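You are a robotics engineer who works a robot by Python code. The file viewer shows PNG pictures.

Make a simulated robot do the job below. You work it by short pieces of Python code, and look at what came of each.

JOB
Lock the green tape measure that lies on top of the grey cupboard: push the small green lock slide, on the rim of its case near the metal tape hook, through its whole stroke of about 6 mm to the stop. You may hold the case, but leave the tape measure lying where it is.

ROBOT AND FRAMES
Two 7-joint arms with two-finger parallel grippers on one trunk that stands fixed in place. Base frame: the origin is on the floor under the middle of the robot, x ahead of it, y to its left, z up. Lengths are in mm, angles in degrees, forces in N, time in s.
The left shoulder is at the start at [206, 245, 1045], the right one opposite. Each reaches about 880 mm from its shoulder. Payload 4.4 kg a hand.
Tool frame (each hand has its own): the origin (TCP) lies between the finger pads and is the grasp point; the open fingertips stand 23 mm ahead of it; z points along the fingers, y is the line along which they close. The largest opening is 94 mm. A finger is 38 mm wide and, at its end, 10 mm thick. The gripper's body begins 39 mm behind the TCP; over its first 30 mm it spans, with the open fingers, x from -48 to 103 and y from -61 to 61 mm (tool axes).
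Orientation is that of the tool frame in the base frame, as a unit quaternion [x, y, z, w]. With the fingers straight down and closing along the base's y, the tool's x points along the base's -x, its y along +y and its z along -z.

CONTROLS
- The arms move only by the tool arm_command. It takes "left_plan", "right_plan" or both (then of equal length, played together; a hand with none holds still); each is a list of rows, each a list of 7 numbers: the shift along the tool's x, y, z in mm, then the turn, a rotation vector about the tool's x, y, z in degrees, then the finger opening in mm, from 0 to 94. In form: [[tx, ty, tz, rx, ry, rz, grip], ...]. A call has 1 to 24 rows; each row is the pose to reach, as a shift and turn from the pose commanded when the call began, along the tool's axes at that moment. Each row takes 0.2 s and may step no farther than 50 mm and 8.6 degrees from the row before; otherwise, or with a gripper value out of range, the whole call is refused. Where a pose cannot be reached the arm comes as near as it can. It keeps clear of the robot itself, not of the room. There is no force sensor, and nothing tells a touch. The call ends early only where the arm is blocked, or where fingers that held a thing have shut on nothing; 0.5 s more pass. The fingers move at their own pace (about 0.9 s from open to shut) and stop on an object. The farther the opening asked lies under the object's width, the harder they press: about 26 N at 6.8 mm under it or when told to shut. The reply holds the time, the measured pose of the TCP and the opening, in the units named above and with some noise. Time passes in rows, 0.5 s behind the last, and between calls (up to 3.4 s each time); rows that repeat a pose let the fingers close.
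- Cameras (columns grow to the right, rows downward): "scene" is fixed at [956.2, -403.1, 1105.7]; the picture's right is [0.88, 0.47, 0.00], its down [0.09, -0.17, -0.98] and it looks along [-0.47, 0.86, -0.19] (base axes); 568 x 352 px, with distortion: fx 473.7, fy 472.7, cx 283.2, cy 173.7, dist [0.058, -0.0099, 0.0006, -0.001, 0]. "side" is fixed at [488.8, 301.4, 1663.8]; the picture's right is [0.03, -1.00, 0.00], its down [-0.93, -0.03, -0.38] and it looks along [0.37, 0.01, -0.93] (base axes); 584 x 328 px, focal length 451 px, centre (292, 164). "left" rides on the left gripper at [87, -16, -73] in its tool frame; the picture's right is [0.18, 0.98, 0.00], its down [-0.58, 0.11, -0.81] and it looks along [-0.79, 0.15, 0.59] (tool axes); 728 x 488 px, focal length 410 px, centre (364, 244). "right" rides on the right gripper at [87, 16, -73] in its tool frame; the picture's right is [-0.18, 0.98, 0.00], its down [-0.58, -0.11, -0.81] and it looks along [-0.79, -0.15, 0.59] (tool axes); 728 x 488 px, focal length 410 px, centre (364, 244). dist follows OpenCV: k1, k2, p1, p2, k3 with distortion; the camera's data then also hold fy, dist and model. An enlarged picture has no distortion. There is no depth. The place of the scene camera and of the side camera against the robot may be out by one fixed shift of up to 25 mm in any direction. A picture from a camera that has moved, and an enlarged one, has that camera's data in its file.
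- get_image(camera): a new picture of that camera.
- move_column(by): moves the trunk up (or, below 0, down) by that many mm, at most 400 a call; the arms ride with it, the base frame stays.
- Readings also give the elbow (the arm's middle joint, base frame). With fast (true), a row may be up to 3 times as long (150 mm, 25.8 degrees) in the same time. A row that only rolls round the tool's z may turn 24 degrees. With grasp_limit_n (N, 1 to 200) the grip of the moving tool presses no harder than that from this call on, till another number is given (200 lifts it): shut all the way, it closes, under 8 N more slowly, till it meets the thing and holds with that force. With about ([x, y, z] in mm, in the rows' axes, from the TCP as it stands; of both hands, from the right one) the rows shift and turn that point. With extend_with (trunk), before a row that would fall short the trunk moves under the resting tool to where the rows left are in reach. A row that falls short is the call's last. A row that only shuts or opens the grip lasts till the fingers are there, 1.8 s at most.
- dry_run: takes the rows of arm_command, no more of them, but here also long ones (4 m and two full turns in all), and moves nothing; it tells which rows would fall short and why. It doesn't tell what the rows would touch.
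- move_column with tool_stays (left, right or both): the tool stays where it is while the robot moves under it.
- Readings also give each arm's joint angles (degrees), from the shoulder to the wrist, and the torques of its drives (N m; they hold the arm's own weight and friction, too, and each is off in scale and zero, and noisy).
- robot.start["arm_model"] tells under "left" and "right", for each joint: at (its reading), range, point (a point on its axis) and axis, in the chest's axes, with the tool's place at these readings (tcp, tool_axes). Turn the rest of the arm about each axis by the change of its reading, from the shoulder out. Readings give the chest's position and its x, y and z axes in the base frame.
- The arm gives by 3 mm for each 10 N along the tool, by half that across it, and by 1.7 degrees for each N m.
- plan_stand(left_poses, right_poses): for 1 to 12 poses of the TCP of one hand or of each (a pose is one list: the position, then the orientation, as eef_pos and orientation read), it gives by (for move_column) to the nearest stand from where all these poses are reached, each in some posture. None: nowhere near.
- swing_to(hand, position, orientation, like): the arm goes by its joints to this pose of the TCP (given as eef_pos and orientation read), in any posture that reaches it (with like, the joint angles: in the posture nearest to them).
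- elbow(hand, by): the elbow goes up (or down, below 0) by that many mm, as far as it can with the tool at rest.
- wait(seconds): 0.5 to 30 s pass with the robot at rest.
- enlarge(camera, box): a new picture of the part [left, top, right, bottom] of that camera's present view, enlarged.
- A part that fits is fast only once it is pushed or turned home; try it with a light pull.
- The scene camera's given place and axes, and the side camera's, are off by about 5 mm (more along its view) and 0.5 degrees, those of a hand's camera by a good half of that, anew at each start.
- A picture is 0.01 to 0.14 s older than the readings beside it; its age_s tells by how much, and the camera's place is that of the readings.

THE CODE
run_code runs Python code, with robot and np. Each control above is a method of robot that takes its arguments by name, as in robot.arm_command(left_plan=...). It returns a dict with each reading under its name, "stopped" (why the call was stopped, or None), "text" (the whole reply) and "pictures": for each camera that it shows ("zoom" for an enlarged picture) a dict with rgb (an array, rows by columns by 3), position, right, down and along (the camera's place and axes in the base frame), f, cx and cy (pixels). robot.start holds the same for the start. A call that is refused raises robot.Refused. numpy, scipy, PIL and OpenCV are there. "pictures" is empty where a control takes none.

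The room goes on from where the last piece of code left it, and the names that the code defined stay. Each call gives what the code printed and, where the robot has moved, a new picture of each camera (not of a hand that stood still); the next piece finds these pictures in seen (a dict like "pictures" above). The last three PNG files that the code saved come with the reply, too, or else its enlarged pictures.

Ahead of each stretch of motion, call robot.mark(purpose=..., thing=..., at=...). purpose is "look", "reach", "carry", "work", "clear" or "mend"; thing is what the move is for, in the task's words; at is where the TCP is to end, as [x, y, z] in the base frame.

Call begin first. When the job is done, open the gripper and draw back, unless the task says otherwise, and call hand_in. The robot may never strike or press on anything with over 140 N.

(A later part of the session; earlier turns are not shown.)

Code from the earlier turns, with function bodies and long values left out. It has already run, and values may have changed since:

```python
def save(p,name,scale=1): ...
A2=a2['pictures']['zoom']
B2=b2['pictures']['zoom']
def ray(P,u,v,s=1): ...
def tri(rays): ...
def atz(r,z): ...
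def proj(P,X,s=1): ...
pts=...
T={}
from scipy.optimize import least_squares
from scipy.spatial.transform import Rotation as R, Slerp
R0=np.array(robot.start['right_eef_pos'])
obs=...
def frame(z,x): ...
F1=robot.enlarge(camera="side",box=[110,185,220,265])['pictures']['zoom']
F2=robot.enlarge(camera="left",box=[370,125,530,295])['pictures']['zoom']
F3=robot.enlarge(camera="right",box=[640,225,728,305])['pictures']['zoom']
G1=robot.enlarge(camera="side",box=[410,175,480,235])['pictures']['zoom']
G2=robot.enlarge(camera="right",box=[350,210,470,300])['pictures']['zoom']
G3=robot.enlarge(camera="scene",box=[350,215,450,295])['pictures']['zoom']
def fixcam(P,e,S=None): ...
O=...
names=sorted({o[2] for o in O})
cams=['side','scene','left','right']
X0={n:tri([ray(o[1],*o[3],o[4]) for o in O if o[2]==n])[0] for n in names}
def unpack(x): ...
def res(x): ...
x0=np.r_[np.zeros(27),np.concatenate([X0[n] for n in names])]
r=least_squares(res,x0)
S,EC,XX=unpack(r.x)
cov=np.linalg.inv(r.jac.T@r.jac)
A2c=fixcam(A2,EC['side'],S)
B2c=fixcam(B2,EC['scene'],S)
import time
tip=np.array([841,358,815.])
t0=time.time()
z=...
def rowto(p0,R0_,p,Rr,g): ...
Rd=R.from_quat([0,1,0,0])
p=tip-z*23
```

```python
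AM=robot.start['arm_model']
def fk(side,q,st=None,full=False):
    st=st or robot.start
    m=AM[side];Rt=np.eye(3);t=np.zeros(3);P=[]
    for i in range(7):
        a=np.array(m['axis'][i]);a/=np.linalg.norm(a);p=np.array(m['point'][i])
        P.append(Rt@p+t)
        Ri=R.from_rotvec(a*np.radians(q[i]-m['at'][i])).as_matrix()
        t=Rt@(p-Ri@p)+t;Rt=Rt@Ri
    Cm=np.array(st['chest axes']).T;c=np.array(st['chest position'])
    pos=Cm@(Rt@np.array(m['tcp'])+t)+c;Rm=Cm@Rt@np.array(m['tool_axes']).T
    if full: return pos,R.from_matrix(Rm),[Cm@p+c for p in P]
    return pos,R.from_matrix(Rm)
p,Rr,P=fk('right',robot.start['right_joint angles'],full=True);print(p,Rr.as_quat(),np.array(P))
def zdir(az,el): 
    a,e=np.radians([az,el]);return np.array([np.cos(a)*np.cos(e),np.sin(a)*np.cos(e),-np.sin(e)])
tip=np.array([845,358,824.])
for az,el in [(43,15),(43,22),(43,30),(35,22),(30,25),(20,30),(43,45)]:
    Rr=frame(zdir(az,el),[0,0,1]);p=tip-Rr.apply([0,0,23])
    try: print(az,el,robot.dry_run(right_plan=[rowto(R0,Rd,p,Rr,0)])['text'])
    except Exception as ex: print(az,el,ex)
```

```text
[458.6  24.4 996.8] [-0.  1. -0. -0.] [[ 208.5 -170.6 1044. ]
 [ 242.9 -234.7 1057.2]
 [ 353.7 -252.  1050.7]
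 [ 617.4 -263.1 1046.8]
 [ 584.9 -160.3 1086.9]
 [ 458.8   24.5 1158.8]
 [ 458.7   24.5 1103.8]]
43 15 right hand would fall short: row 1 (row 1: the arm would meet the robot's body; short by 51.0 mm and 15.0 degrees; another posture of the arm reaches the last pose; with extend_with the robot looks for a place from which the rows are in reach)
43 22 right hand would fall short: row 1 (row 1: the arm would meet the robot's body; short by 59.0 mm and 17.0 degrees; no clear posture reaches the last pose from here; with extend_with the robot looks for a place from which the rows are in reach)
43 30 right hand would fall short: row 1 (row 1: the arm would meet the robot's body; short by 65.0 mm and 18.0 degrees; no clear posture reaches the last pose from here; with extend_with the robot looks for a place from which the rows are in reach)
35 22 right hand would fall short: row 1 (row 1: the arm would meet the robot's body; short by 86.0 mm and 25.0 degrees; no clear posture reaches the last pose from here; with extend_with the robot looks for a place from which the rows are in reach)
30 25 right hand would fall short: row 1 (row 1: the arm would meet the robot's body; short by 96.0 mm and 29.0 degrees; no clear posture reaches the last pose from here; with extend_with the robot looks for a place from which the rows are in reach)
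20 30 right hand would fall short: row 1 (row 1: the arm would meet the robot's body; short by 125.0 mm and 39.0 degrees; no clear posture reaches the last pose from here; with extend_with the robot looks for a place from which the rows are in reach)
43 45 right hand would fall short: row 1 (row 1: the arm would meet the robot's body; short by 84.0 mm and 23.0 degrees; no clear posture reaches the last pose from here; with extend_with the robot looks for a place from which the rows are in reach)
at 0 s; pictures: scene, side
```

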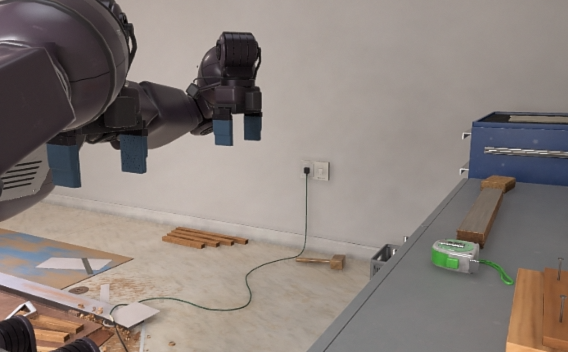

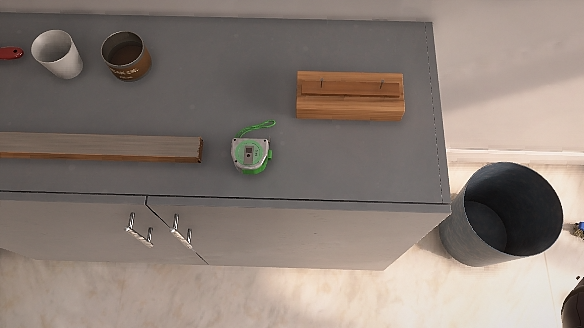

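```python
def ik(side,p,Rr,q0,fix=None,st=None):
    rg=np.array(AM[side]['range'])
    def f(q):
        pp,RR=fk(side,q,st)
        r=[pp-p,np.degrees((RR*Rr.inv()).as_rotvec())*10,(q-q0)*0.002]
        if fix: r.append([(q[fix[0]]-fix[1])*5])
        return np.concatenate(r)
    q0=np.clip(np.array(q0,float),rg[:,0]+.01,rg[:,1]-.01)
    s=least_squares(f,q0,bounds=(rg[:,0],rg[:,1]))
    return s.x,np.linalg.norm(s.fun[:3])
qR=np.array(robot.start['right_joint angles']);qL=np.array(robot.start['left_joint angles'])
for az,el in [(43,15),(43,22),(43,30),(35,22)]:
  Rr=frame(zdir(az,el),[0,0,1]);p=tip-Rr.apply([0,0,23])
  for q3 in (-130,-90,-50,0,50):
    best=min([ik('right',p,Rr,[120,-10,q3,20,q5,0,q7],fix=(2,q3)) for q5,q7 in ((0,0),(90,-90),(-90,90))],key=lambda a:a[1])
    print(az,el,best[0],round(best[1],1))
```

```text
43 15 [ 136.2   -3.5 -130.    43.5    2.1  -24.5  -38.4] 0.0
43 15 [120.4   2.4 -90.   43.9  -0.7 -24.8 -83.4] 0.0
43 15 [ 104.6   -3.5  -50.    43.5   -3.1  -24.1 -128.7] 0.0
43 15 [ 101.5  -20.8   -1.1   32.8  -12.8  -17.1 -172. ] 17.2
43 15 [119.7 -19.4  50.    2.   57.4   1.2  78.1] 29.4
43 22 [ 138.1   -3.6 -130.    42.7   19.9  -17.9  -54. ] 0.0
43 22 [ 122.6    2.2  -90.    43.1   20.7  -24.7 -101.7] 0.0
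43 22 [ 107.1   -3.6  -50.    42.7   11.   -29.8 -140. ] 0.0
43 22 [ 105.3  -20.4   -1.2   30.3  -10.3  -24.8 -172. ] 19.0
43 22 [121.9 -19.2  50.    2.  129.3   9.3   7.5] 27.8
43 30 [ 139.2   -4.4 -130.    39.2 -119.2   13.2   86.8] 0.0
43 30 [ 125.     0.8  -90.    39.5 -135.4   26.6   57.5] 0.0
43 30 [ 110.8   -4.4  -50.    39.2   23.3  -36.  -148.8] 0.0
43 30 [ 111.1  -19.7   -0.9   24.6   -6.5  -31.8 -172. ] 19.0
43 30 [124.4 -18.9  50.    2.  134.7  19.4   3.6] 21.8
35 22 [ 138.2   -6.1 -130.    41.1   34.1  -25.1  -63.6] 0.0
35 22 [122.9  -0.5 -90.   41.5  18.2 -33.1 -96.2] 0.0
35 22 [ 107.7   -6.1  -50.    41.1   -0.8  -35.8 -127. ] 0.0
35 22 [  99.1  -23.    -0.    40.5  -24.5  -31.1 -163. ] 0.2
35 22 [122.2 -21.2  50.    2.   88.1  14.3  51.4] 24.9
at 0 s; pictures: none, as the robot has not moved
```

```python
Pend=np.array([848,360.5,822.])
for g in (0,40,80):
  for el in (15,20,25,30,35,40):
    s=''
    for az in (35,43,50,55,60,65,70):
        Rr=frame(zdir(az,el),[0,0,1])
        # tool y with x up: points to the right; left finger is at -y
        p=Pend-Rr.apply([0,-g/2,23])
        o=robot.plan_stand(right_poses=[list(p)+list(Rr.as_quat())])
        q,e=ik('right',p,Rr,[120,0,-90,40,0,-25,-90],fix=(2,-90))
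        s+=f" az{az}:{str(o['by']):>5} ({q[1]:.0f},{q[3]:.0f},{e:.0f})"
    print(g,el,s)
print(Rr.as_matrix())
Sd=fixcam(robot.start['pictures']['side'],EC['side'],S)
for n,uv,z in [('block fl',(296,118),797),('block fr',(404,121),797),('block bl top',(298,70),825),('plank fr',(199,163),797),('plank br top',(201,137),829),('strap end',(275,122),799),('strap mid',(250,126),803)]:
    print(n,atz(ray(Sd,*uv),z))
```

```text
0 15  az35: None (-2,40,0) az43: None (1,41,0) az50: None (3,41,0) az55: None (3,39,0) az60: None (3,37,0) az65: None (2,32,0) az70: None (-0,25,0)
0 20  az35: None (-2,39,0) az43: None (1,41,0) az50: None (3,41,0) az55: None (3,39,0) az60: None (3,37,1) az65: None (2,32,0) az70: None (-0,25,0)
0 25  az35: None (-2,38,0) az43: None (1,40,0) az50: None (2,39,0) az55: None (2,37,0) az60: None (4,38,5) az65: None (8,46,24) az70: None (11,53,44)
0 30  az35: None (-3,35,0) az43: None (-1,37,0) az50: None (1,36,0) az55: None (1,35,0) az60: None (4,39,10) az65: None (8,47,28) az70: None (11,53,48)
0 35  az35: None (-5,30,0) az43: None (-2,32,0) az50: None (-1,32,0) az55: None (-1,30,0) az60: None (4,39,16) az65: None (8,47,34) az70: None (11,53,53)
0 40  az35: None (-9,22,0) az43: None (-6,25,0) az50: None (-5,24,0) az55: None (-1,31,8) az60: None (4,39,23) az65: None (8,47,40) az70: None (11,53,59)
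40 15  az35: None (1,42,0) az43: None (3,42,0) az50: None (4,39,0) az55: None (3,36,0) az60: None (2,31,0) az65: None (-1,23,0) az70: None (-6,10,4)
40 20  az35: None (1,42,0) az43: None (3,41,0) az50: None (4,39,0) az55: None (3,36,0) az60: None (5,39,10) az65: None (-1,23,0) az70: None (-6,10,4)
40 25  az35: None (1,40,0) az43: None (2,40,0) az50: None (3,37,0) az55: None (2,34,0) az60: None (6,40,14) az65: None (9,47,34) az70: None (12,53,55)
40 30  az35: None (-0,38,0) az43: None (1,37,0) az50: None (2,34,0) az55: None (1,32,1) az60: None (6,40,19) az65: None (10,47,38) az70: None (12,54,59)
40 35  az35: None (-2,33,0) az43: None (-1,33,0) az50: None (-1,30,0) az55: None (1,32,7) az60: None (6,41,24) az65: None (9,48,43) az70: None (12,54,64)
40 40  az35: None (-5,27,0) az43: None (-4,26,0) az50: None (-4,23,2) az55: None (2,33,15) az60: None (6,41,31) az65: None (9,48,50) az70: None (12,54,69)
80 15  az35: None (4,44,0) az43: None (5,42,0) az50: None (4,37,0) az55: None (3,32,0) az60: None (0,24,0) az65: None (-6,10,4) az70: None (-5,10,15)
80 20  az35: None (4,43,0) az43: None (4,41,0) az50: None (4,37,0) az55: None (3,32,0) az60: None (7,40,20) az65: None (-6,10,5) az70: None (-5,10,15)
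80 25  az35: None (3,42,0) az43: None (4,40,0) az50: None (3,35,0) az55: None (3,33,4) az60: None (8,41,23) az65: None (11,48,44) az70: None (-5,10,16)
80 30  az35: None (2,40,0) az43: None (3,37,0) az50: None (2,32,0) az55: None (4,34,9) az60: None (8,42,28) az65: None (11,48,48) az70: None (13,54,70)
80 35  az35: None (1,36,0) az43: None (1,33,0) az50: None (-1,26,0) az55: None (4,34,15) az60: None (8,42,33) az65: None (11,49,54) az70: None (13,54,74)
80 40  az35: None (-2,30,0) az43: None (-2,25,0) az50: None (-1,26,7) az55: None (4,35,22) az60: None (8,42,40) az65: None (10,49,60) az70: None (13,54,80)
[[ 0.2  0.9  0.3]
 [ 0.6 -0.3  0.7]
 [ 0.8 -0.  -0.6]]
block fl [938.2 310.5 797. ]
block fr [938.2  81.2 797. ]
block bl top [1039.9  309.3  825. ]
plank fr [828.6 505.7 797. ]
plank br top [872.3 500.2 829. ]
strap end [926.2 354.7 799. ]
strap mid [913.1 406.4 803. ]
at 0 s; pictures: scene, side
```

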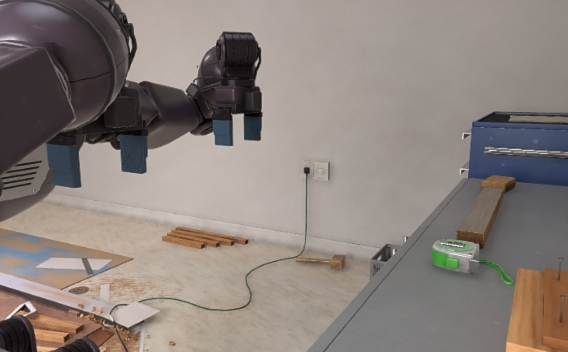

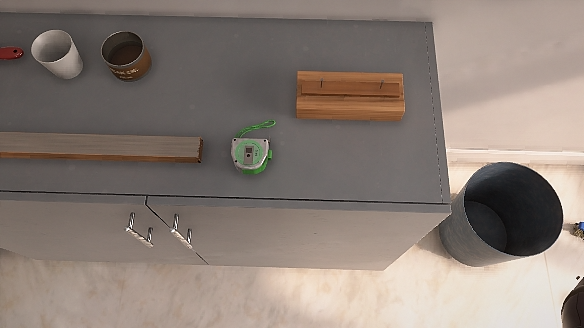

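```python
def dry(side,poses,p0,R0_):
    rows=[rowto(p0,R0_,p,Rr,g) for p,Rr,g in poses]
    try: return robot.dry_run(**{side+'_plan':rows})['text']
    except Exception as ex: return str(ex)
for g in (0,50,90):
  for el in (18,25,32):
    for az in (35,43,52):
        Rr=frame(zdir(az,el),[0,0,1])
        p=Pend-Rr.apply([0,-g/2,23])
        t=dry('right',[(p+[-70,-90,50],Rr,g),(p+[-20,0,0],Rr,g),(p,Rr,g)],R0,Rd)
        print(g,el,az,t.replace('right hand would fall short: ','').replace('; with extend_with the robot looks for a place from which the rows are in reach',''))
```

```text
0 18 35 row 1, 2, 3 (row 1: the arm would meet the robot's body; short by 43.0 mm and 16.0 degrees; no clear posture reaches the last pose from here)
0 18 43 row 1, 2, 3 (row 1: the arm would meet the robot's body; short by 21.0 mm and 8.0 degrees; no clear posture reaches the last pose from here)
0 18 52 row 2, 3 (row 2: the arm would meet the robot's body; short by 62.0 mm and 0.0 degrees; the last pose is in reach with the trunk moved by -50.0 mm)
0 25 35 row 1, 2, 3 (row 1: the arm would meet the robot's body; short by 45.0 mm and 16.0 degrees; no clear posture reaches the last pose from here)
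0 25 43 row 1, 2, 3 (row 1: the arm would meet the robot's body; short by 23.0 mm and 8.0 degrees; no clear posture reaches the last pose from here)
0 25 52 row 2, 3 (row 2: the arm would meet the robot's body; short by 86.0 mm and 0.0 degrees; no clear posture reaches the last pose from here)
0 32 35 row 1, 2, 3 (row 1: the arm would meet the robot's body; short by 48.0 mm and 17.0 degrees; no clear posture reaches the last pose from here)
0 32 43 row 1, 2, 3 (row 1: the arm would meet the robot's body; short by 27.0 mm and 9.0 degrees; no clear posture reaches the last pose from here)
0 32 52 row 2, 3 (row 2: the arm would meet the robot's body; short by 115.0 mm and 0.0 degrees; no clear posture reaches the last pose from here)
50 18 35 row 1, 2, 3 (row 1: the arm would meet the robot's body; short by 34.0 mm and 13.0 degrees; the last pose is in reach with the trunk moved by -50.0 mm)
50 18 43 row 1, 2, 3 (row 1: the arm would meet the robot's body; short by 11.0 mm and 4.0 degrees; the last pose is in reach with the trunk moved by -50.0 mm)
50 18 52 row 2, 3 (row 2: the arm would meet the robot's body; short by 37.0 mm and 0.0 degrees; another posture of the arm reaches the last pose)
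50 25 35 row 1, 2, 3 (row 1: the arm would meet the robot's body; short by 36.0 mm and 13.0 degrees; no clear posture reaches the last pose from here)
50 25 43 row 1, 2, 3 (row 1: the arm would meet the robot's body; short by 14.0 mm and 5.0 degrees; no clear posture reaches the last pose from here)
50 25 52 row 2, 3 (row 2: the arm would meet the robot's body; short by 56.0 mm and 0.0 degrees; the last pose is in reach with the trunk moved by -50.0 mm)
50 32 35 row 1, 2, 3 (row 1: the arm would meet the robot's body; short by 37.0 mm and 14.0 degrees; no clear posture reaches the last pose from here)
50 32 43 row 1, 2, 3 (row 1: the arm would meet the robot's body; short by 18.0 mm and 6.0 degrees; no clear posture reaches the last pose from here)
50 32 52 row 2, 3 (row 2: the arm would meet the robot's body; short by 78.0 mm and 0.0 degrees; no clear posture reaches the last pose from here)
90 18 35 row 1, 2, 3 (row 1: the arm would meet the robot's body; short by 28.0 mm and 10.0 degrees; another posture of the arm reaches the last pose)
90 18 43 row 1, 2, 3 (row 1: the arm would meet the robot's body; short by 3.0 mm and 1.0 degrees; another posture of the arm reaches the last pose)
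90 18 52 row 2, 3 (row 2: the arm would meet the robot's body; short by 19.0 mm and 0.0 degrees; another posture of the arm reaches the last pose)
90 25 35 row 1, 2, 3 (row 1: the arm would meet the robot's body; short by 30.0 mm and 11.0 degrees; the last pose is in reach with the trunk moved by -50.0 mm)
90 25 43 row 1, 2, 3 (row 1: the arm would meet the robot's body; short by 6.0 mm and 2.0 degrees; the last pose is in reach with the trunk moved by -50.0 mm)
90 25 52 row 2, 3 (row 2: the arm would meet the robot's body; short by 36.0 mm and 0.0 degrees; the last pose is in reach with the trunk moved by -50.0 mm)
90 32 35 row 1, 2, 3 (row 1: the arm would meet the robot's body; short by 31.0 mm and 11.0 degrees; no clear posture reaches the last pose from here)
90 32 43 row 1, 2, 3 (row 1: the arm would meet the robot's body; short by 11.0 mm and 4.0 degrees; no clear posture reaches the last pose from here)
90 32 52 row 2, 3 (row 2: the arm would meet the robot's body; short by 56.0 mm and 0.0 degrees; the last pose is in reach with the trunk moved by -50.0 mm)
at 0 s; pictures: scene, side
```

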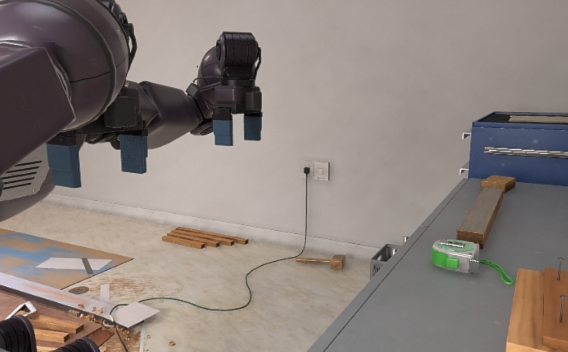

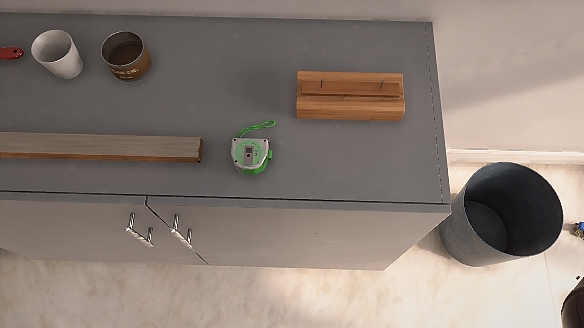

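```python
for n,uv,z in [('flat L',(520,151),828.5),('flat R',(880,160),828.5),('rub top',(573,618),825.6),('rub bot',(590,686),802.5),('rub bot2',(775,690),802.5),('rub bot3',(905,625),802.5),('rub bot4',(957,487),802.5),('left side',(418,300),828),('strap in0',(537,148),814),('strap in1',(600,75),810),('strap in2',(700,25),805)]:
    print(n,atz(ray(A2c,*uv,2.5),z))
robot.mark(purpose="reach",thing="green tape measure",at=[401,419,937])
st=robot.move_column(by=-60);print(st['text'])
```

```text
flat L [872.5 425.  828.5]
flat R [872.7 376.4 828.5]
rub top [806.3 413.3 825.6]
rub bot [805.5 413.3 802.5]
rub bot2 [805.7 388.4 802.5]
rub bot3 [815.6 371.4 802.5]
rub bot4 [836.  365.4 802.5]
left side [850.3 437.  828. ]
strap in0 [879.8 424.8 814. ]
strap in1 [893.1 417.5 810. ]
strap in2 [903.7 404.7 805. ]
t: 1.3
left_eef_pos: [418.1, 420.5, 907.2]
left_orientation: [0.001, 0.997, 0.001, -0.083]
left_gripper_width: 94.0
left_joint angles: [-28.8, 77.0, 89.8, 143.8, 110.4, -102.4, 39.3]
left_joint torques: [-3.44, 4.35, 7.78, -2.53, -0.04, -0.14, 0.07]
left_elbow: [157.2, 610.8, 1029.0]
right_eef_pos: [456.9, 24.9, 936.9]
right_orientation: [0.0, 1.0, 0.0, 0.002]
right_gripper_width: 93.8
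right_joint angles: [136.5, 36.5, -57.6, 135.7, 104.8, -104.5, 131.0]
right_joint torques: [19.57, 2.71, 7.93, -2.27, 0.05, 0.23, -0.04]
right_elbow: [653.7, -245.9, 1005.9]
trunk travel left (down, up): [-5.0, 383.0]
chest position: [225.1, -0.8, 997.6]
chest axes: [[0.6521, 0.0002, -0.7581], [0.0, 1.0, 0.0003], [0.7581, -0.0001, 0.6521]]
the left hand was carried 18.0 mm aside
at 1 s; pictures: scene, right, left, side
```

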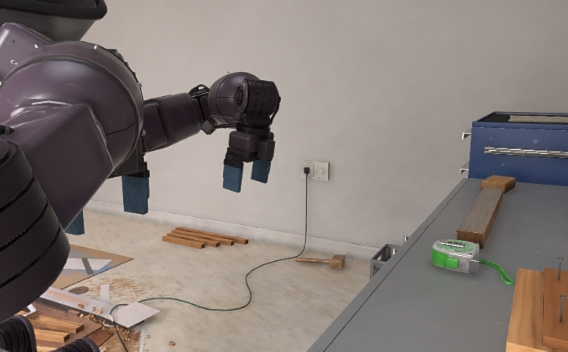

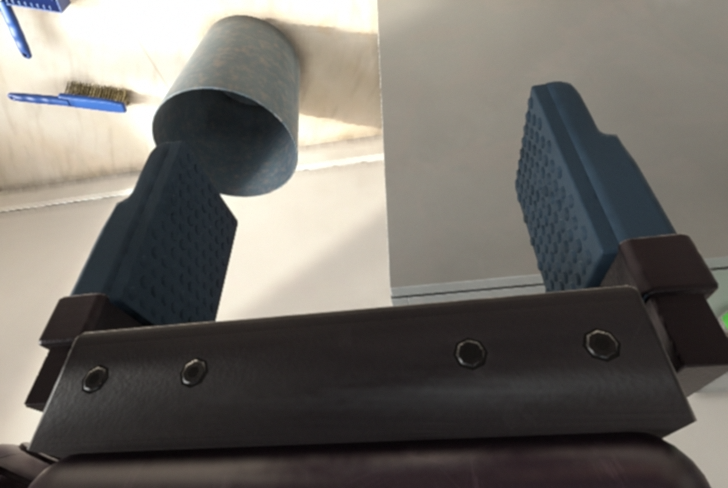

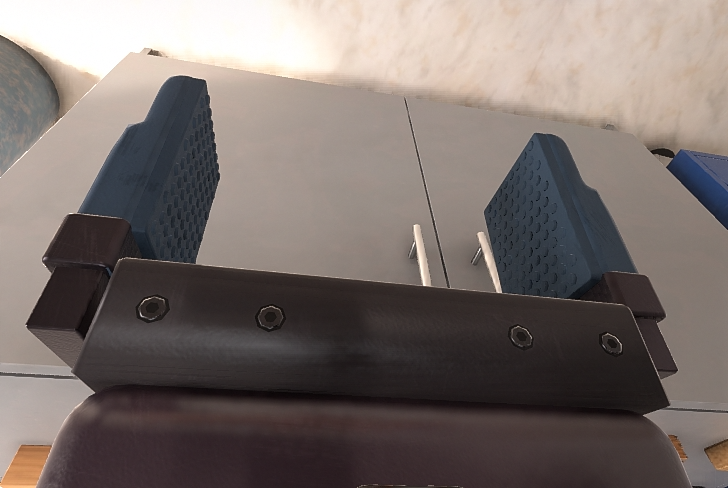

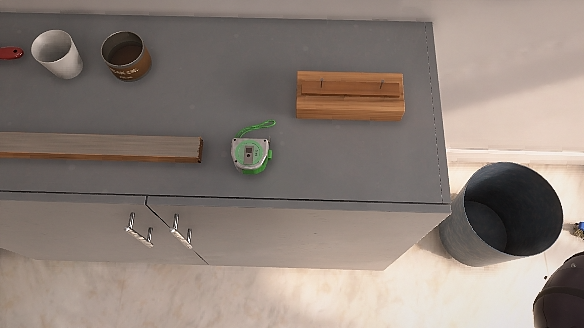

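```python
cur={s:(np.array(st[s+'_eef_pos']),R.from_quat(st[s+'_orientation'])) for s in('left','right')}
def short(t): return t.replace('hand would fall short: ','').replace('; with extend_with the robot looks for a place from which the rows are in reach','')
g=94
for el in (20,25,30,35):
    for az in (36,43,48,53,58):
        Rr=frame(zdir(az,el),[0,0,1])
        p=Pend-Rr.apply([0,-g/2,23])
        t=dry('right',[(p+[-40,-70,40],Rr,g),(p+[-20,0,0],Rr,g),(p,Rr,g)],*cur['right'])
        q,e=ik('right',p,Rr,[135,5,-90,50,20,-25,-100],fix=(2,-90),st=st)
        print(el,az,q,round(e,1),short(t))
RL=frame([0,0,-1],[0,1,0])
print(dry('left',[([839,397,900],RL,84),([839,397,829],RL,84)],*cur['left']))
```

```text
20 36 [136.2  13.3 -90.   59.8  18.2 -39.6 -95.6] 0.0 right row 1, 2, 3 (row 1: the arm would meet the robot's body; short by 35.0 mm and 12.0 degrees; another posture of the arm reaches the last pose)
20 43 [ 136.    14.5  -90.    58.3   20.8  -30.5 -100.7] 0.0 right row 1, 2, 3 (row 1: the arm would meet the robot's body; short by 18.0 mm and 6.0 degrees; another posture of the arm reaches the last pose)
20 48 [ 135.9   14.8  -90.    56.3   24.8  -23.7 -106.5] 0.0 right row 1, 2, 3 (row 1: the arm would meet the robot's body; short by 6.0 mm and 2.0 degrees; another posture of the arm reaches the last pose)
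20 53 [ 135.8   14.8  -90.    53.6   33.   -17.  -116.4] 0.0 right row 2, 3 (row 2: the arm would meet the robot's body; short by 56.0 mm and 0.0 degrees; another posture of the arm reaches the last pose)
20 58 [ 135.8   14.2  -90.    50.1   52.9  -11.  -138. ] 0.0 right row 2, 3 (row 2: the arm would meet the robot's body; short by 18.0 mm and 0.0 degrees; another posture of the arm reaches the last pose)
25 36 [ 137.7   12.9  -90.    58.4   28.6  -39.7 -103.2] 0.0 right row 1, 2, 3 (row 1: the arm would meet the robot's body; short by 41.0 mm and 14.0 degrees; another posture of the arm reaches the last pose)
25 43 [ 137.5   13.9  -90.    56.8   33.4  -31.3 -110.9] 0.0 right row 1, 2, 3 (row 1: the arm would meet the robot's body; short by 25.0 mm and 8.0 degrees; another posture of the arm reaches the last pose)
25 48 [ 137.4   14.2  -90.    54.8   39.7  -25.3 -119.4] 0.0 right row 1, 2, 3 (row 1: the arm would meet the robot's body; short by 12.0 mm and 4.0 degrees; another posture of the arm reaches the last pose)
25 53 [ 137.3   14.1  -90.    52.    51.   -19.8 -132.7] 0.0 right row 2, 3 (row 2: the arm would meet the robot's body; short by 78.0 mm and 0.0 degrees; another posture of the arm reaches the last pose)
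25 58 [ 137.2   13.4  -90.    48.4   71.3  -15.5 -155. ] 0.0 right row 2, 3 (row 2: the arm would meet the robot's body; short by 35.0 mm and 0.0 degrees; another posture of the arm reaches the last pose)
30 36 [ 139.2   12.2  -90.    56.3   38.9  -40.4 -111. ] 0.0 right row 1, 2, 3 (row 1: the arm would meet the robot's body; short by 47.0 mm and 16.0 degrees; no clear posture reaches the last pose from here; it does with the tool turned by [11.0, -5.0, 9.0] degrees about the base axes)
30 43 [ 139.    13.   -90.    54.5   45.4  -32.9 -120.8] 0.0 right row 1, 2, 3 (row 1: the arm would meet the robot's body; short by 31.0 mm and 10.0 degrees; another posture of the arm reaches the last pose)
30 48 [ 138.8   13.2  -90.    52.4   53.1  -27.8 -131. ] 0.0 right row 1, 2, 3 (row 1: the arm would meet the robot's body; short by 20.0 mm and 6.0 degrees; another posture of the arm reaches the last pose)
30 53 [ 138.7   12.9  -90.    49.6   65.   -23.5 -145.3] 0.0 right row 1, 2, 3 (row 1: the arm would meet the robot's body; short by 7.0 mm and 2.0 degrees; another posture of the arm reaches the last pose)
30 58 [ 138.6   12.2  -90.    45.8   82.5  -20.8 -165.1] 0.0 right row 2, 3 (row 2: the arm would meet the robot's body; short by 63.0 mm and 0.0 degrees; another posture of the arm reaches the last pose)
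35 36 [ 140.6   11.1  -90.    53.4   49.   -41.7 -118.9] 0.0 right row 1, 2, 3 (row 1: the arm would meet the robot's body; short by 53.0 mm and 18.0 degrees; no clear posture reaches the last pose from here; it does with the tool turned by [7.0, 5.0, 12.0] degrees about the base axes)
35 43 [ 140.3   11.8  -90.    51.4   56.5  -35.2 -130.2] 0.0 right row 1, 2, 3 (row 1: the arm would meet the robot's body; short by 38.0 mm and 12.0 degrees; no clear posture reaches the last pose from here; it does with the tool turned by [12.0, -4.0, 9.0] degrees about the base axes)
35 48 [ 140.2   11.8  -90.    49.2   64.7  -31.2 -141.1] 0.0 right row 1, 2, 3 (row 1: the arm would meet the robot's body; short by 28.0 mm and 9.0 degrees; another posture of the arm reaches the last pose)
35 53 [ 140.    11.4  -90.    46.2   75.9  -28.  -155. ] 0.0 right row 1, 2, 3 (row 1: the arm would meet the robot's body; short by 15.0 mm and 5.0 degrees; another posture of the arm reaches the last pose)
35 58 [ 139.9   10.4  -90.    42.2   90.2  -26.4 -172. ] 0.2 right row 2, 3 (row 2: the arm would meet the robot's body; short by 85.0 mm and 0.0 degrees; another posture of the arm reaches the last pose)
every row is in reach
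at 1 s; pictures: scene, side
```

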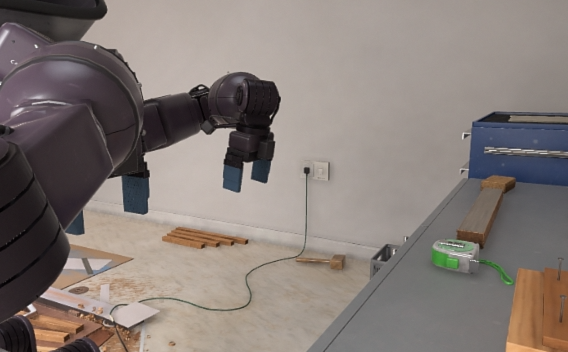

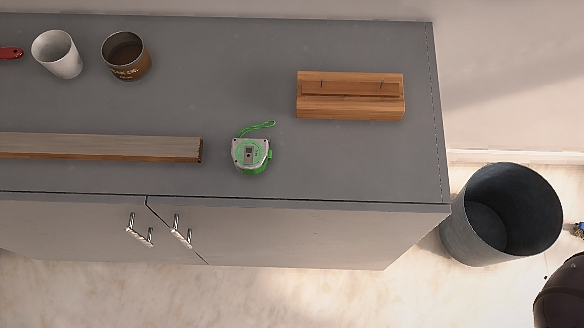

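```python
Rr=frame(zdir(48,22),[0,0,1]);pE=Pend-Rr.apply([0,-47,23]);W=pE-Rr.apply([0,0,162]);print(W)
def ok(p):
    t=dry('right',[(p,Rr,94)],*cur['right'])
    return ('another posture' in t) or ('every row' in t)
t0=time.time();Bd=[]
for dx,dz in [(0,0),(-30,0),(30,0),(0,-50),(0,50),(0,-25),(0,25)]:
    lo,hi=-50,70
    for i in range(7):
        m=(lo+hi)/2
        if ok(pE+[dx,m,dz]): lo=m
        else: hi=m
    print(dx,dz,lo,round(time.time()-t0));Bd.append(W+[dx,lo,dz])
for q3 in (-120,-105,-90,-75,-60,-45):
    q,e=ik('right',pE,Rr,[135,5,q3,50,20,-25,-100],fix=(2,q3),st=st)
    P=fk('right',q,st,True)[2];d=P[5]-P[3];print(q,P[3],100*d/d[1])
```

```text
[768.2 201.6 891.3]
0 0 15.625 1
-30 0 27.8125 3
30 0 0.625 4
0 -50 8.125 5
0 50 21.25 6
0 -25 11.875 7
0 25 19.375 8
[ 150.9   10.5 -120.    55.5   18.6  -16.6  -66.8] [ 612.6  -73.1 1035.4] [ 56.6 100.  -52.5]
[ 143.9   13.6 -105.    55.7   27.5  -20.1  -92.1] [624.2 -94.9 999.9] [ 48.6 100.  -36.6]
[ 136.5   14.6  -90.    55.8   30.9  -24.3 -111.8] [ 627.4 -108.2  959.2] [ 45.4 100.  -21.9]
[ 129.1   13.6  -75.    55.7   30.8  -28.6 -128.2] [ 622.1 -112.1  916.8] [ 46.6 100.   -8.1]
[ 122.2   10.5  -60.    55.5   28.3  -32.9 -142.8] [ 608.5 -106.2  876.1] [ 51.9 100.    4.9]
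[ 116.1    5.6  -45.    55.3   24.   -36.7 -156.5] [587.7 -90.5 841. ] [ 61.8 100.   17.2]
at 1 s; pictures: scene, side
```

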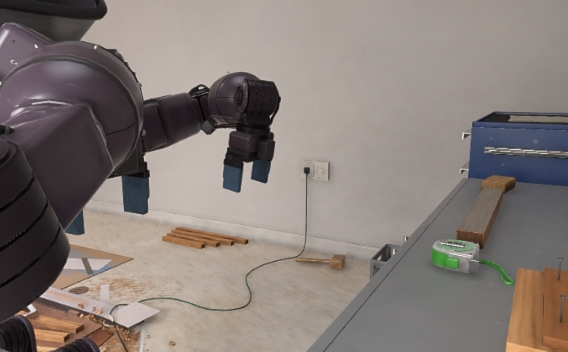

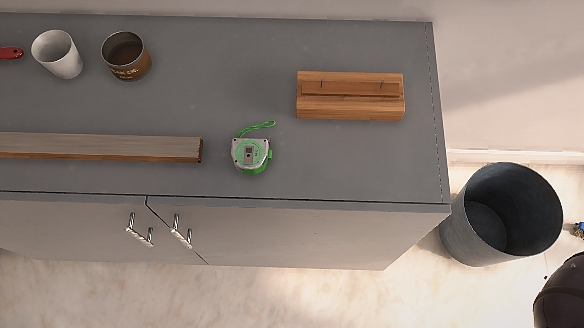

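```python
RR=frame(zdir(54,22),[0,0,1]);G=60
def tcp_for(edge,Rr=RR,g=G): return np.array(edge,float)-Rr.apply([-4,-g/2,23])
pEnd=tcp_for([846,360,822]);pPre=tcp_for([826,360,822])+[-30,-55,55]
Rr=RR
for m in (0,5,10,15): print(m,ok(pEnd+[0,m,0]))
for p in (pEnd,pPre):
    q,e=ik('right',p,RR,[135,15,-82,60,30,-25,-120],fix=(2,-83),st=st);print(p,q,e)
qPre=q;q0=np.array(st['right_joint angles'])
for s in np.linspace(0,1,11):
    p,Rq,P=fk('right',q0+(qPre-q0)*s,st,True);print(p,P[3],P[5],p+Rq.apply([87,16,-73]))
```

```text
0 True
5 True
10 True
15 True
[858.6 326.3 834.3] [ 133.5   13.7  -83.    54.5   40.7  -21.4 -130.5] 4.7771458242660337e-05
[808.6 271.3 889.3] [ 136.6   27.6  -83.    80.8   32.9  -33.  -117. ] 3.3652532035376756e-05
[455.9  23.6 936.1] [ 650.6 -247.5 1004.7] [ 455.2   23.7 1098.1] [ 368.6   39.6 1008.8]
[478.4  68.8 931. ] [ 650.8 -241.3 1002.3] [ 480.    47.3 1091.5] [ 391.7   46.  1002.4]
[507.3 111.4 925.8] [ 650.9 -235.2  999.8] [ 505.7   69.1 1082.1] [428.6  52.2 984.6]
[541.5 149.8 920.6] [ 650.9 -229.1  997.4] [ 532.    88.7 1070.3] [479.2  61.8 959.7]
[579.7 183.2 915.4] [ 650.8 -223.   994.9] [ 558.8  105.9 1056.3] [542.1  76.7 935.4]
[620.4 210.8 910.6] [ 650.6 -217.1  992.4] [ 585.9  120.5 1040.5] [612.9  96.8 920.3]
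[661.9 232.7 906.1] [ 650.2 -211.2  989.9] [ 613.1  132.3 1023.4] [683.8 121.1 920.3]
[702.7 249.1 901.9] [ 649.8 -205.3  987.4] [ 640.3  141.1 1005.3] [744.7 148.1 936.2]
[741.4 260.5 898. ] [ 649.2 -199.6  984.9] [667.4 147.  986.7] [786.6 176.8 962. ]
[776.9 267.7 894. ] [ 648.6 -193.9  982.4] [694.1 149.9 968.2] [804.7 206.1 986.7]
[808.6 271.3 889.3] [ 647.8 -188.2  979.9] [720.4 149.8 950. ] [800.9 233.5 997.3]
at 1 s; pictures: scene, side
```

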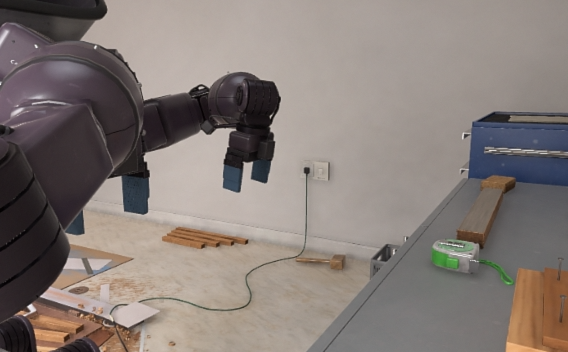

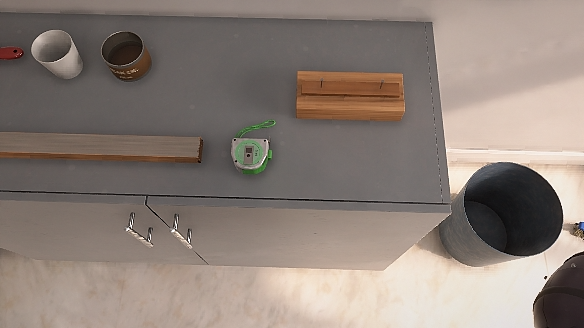

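```python
robot.mark(purpose="reach",thing="green lock slide",at=[float(v) for v in pPre])
st=robot.swing_to(hand="right",position=[float(v) for v in pPre],orientation=[float(v) for v in RR.as_quat()],like=[float(v) for v in qPre]);print(st['text'])
cur['right']=(pPre.copy(),RR)
print(dry('right',[(tcp_for([822,359,822]),RR,G),(pEnd,RR,G),(pEnd+[6,3,0],RR,G)],*cur['right']))
```

```text
t: 7.9
left_eef_pos: [419.8, 420.0, 906.7]
left_orientation: [0.002, 0.996, 0.001, -0.085]
left_gripper_width: 94.0
left_joint angles: [-28.7, 77.0, 90.0, 143.8, 110.6, -102.5, 39.4]
left_joint torques: [-3.02, 3.27, 8.12, -2.59, 0.09, -0.25, 0.01]
left_elbow: [160.8, 609.7, 1027.9]
right_eef_pos: [808.7, 270.4, 889.3]
right_orientation: [0.739, 0.377, 0.497, -0.254]
right_gripper_width: 93.8
right_joint angles: [137.5, 28.0, -83.9, 81.6, 32.5, -33.2, -115.6]
right_joint torques: [29.38, 4.0, 10.96, 0.14, -0.4, 0.48, -0.08]
right_elbow: [649.4, -191.3, 981.7]
trunk travel left (down, up): [-5.0, 383.0]
chest position: [229.2, -0.8, 997.7]
chest axes: [[0.6484, -0.0001, -0.7613], [0.0, 1.0, -0.0001], [0.7613, 0.0, 0.6484]]
every row is in reach
at 8 s; pictures: scene, right, side
```

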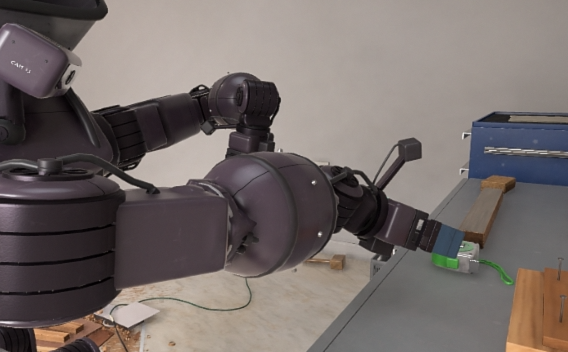

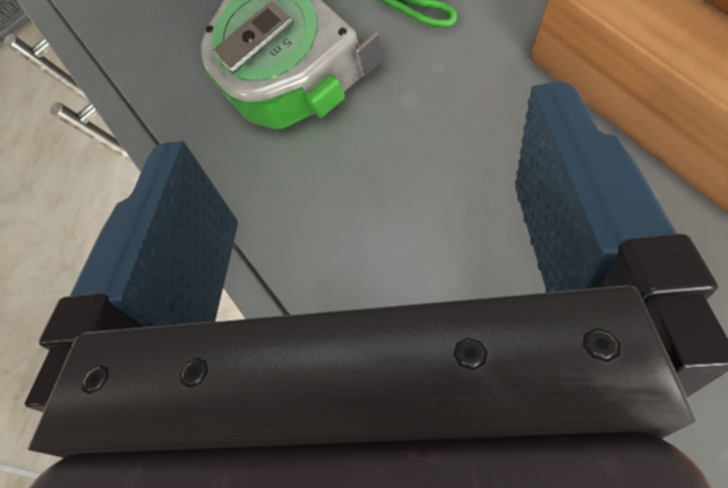

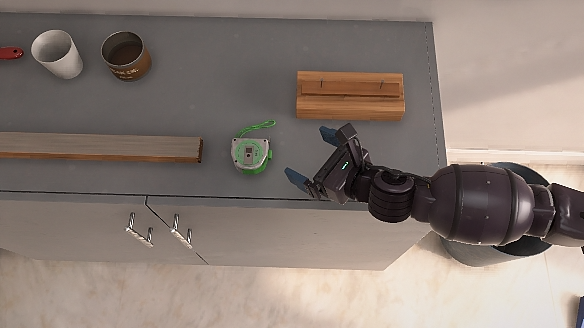

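```python
H1=robot.enlarge(camera="right",box=[190,0,400,140])['pictures']['zoom']
H2=robot.enlarge(camera="side",box=[225,115,365,200])['pictures']['zoom']
H3=robot.enlarge(camera="scene",box=[400,205,495,280])['pictures']['zoom']
H4=robot.enlarge(camera="right",box=[120,125,270,245])['pictures']['zoom']
H5=robot.enlarge(camera="right",box=[480,70,620,200])['pictures']['zoom']
stPre=st
save(H1,'a.png',2);save(H2,'b.png',2.5);save(H3,'c.png',2.5)
```

```text
at 8 s; pictures: a.png, b.png, c.png
```

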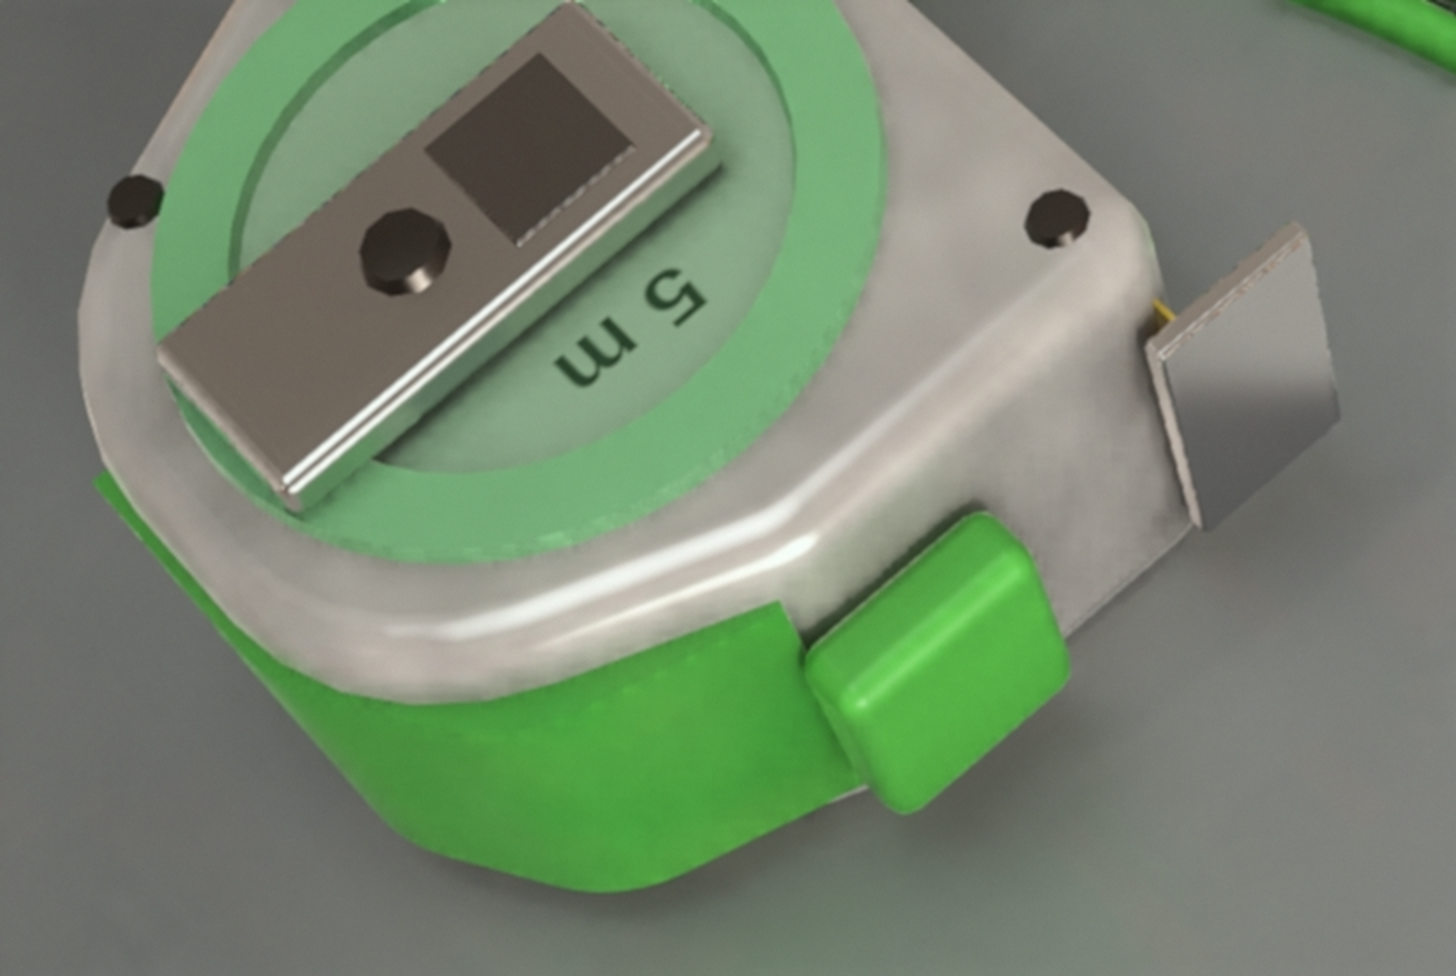

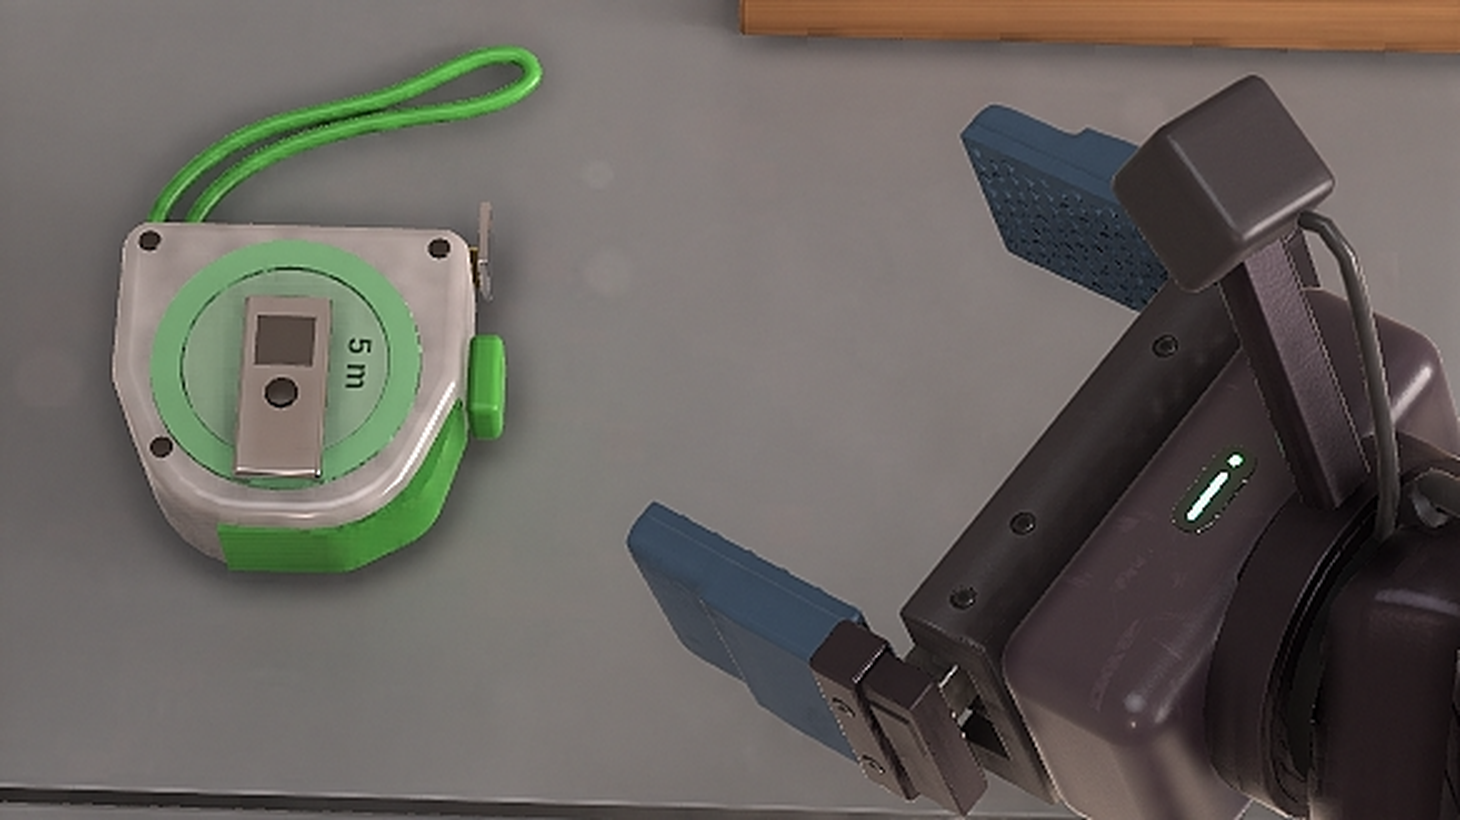

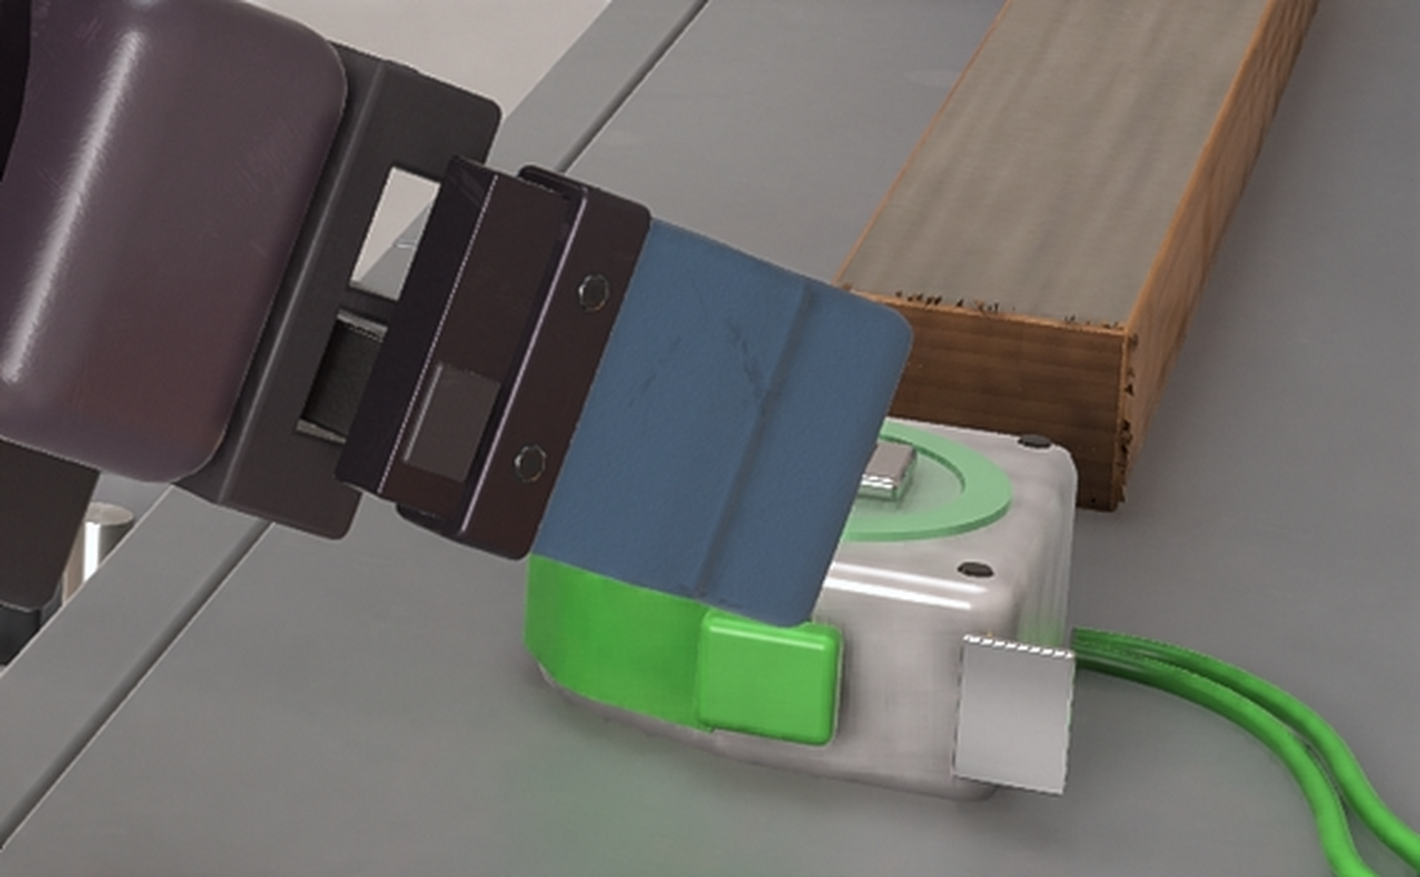

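```python
save(H4,'d.png',1.5);save(H5,'e.png',1.5)
```

```text
at 8 s; pictures: d.png, e.png
```

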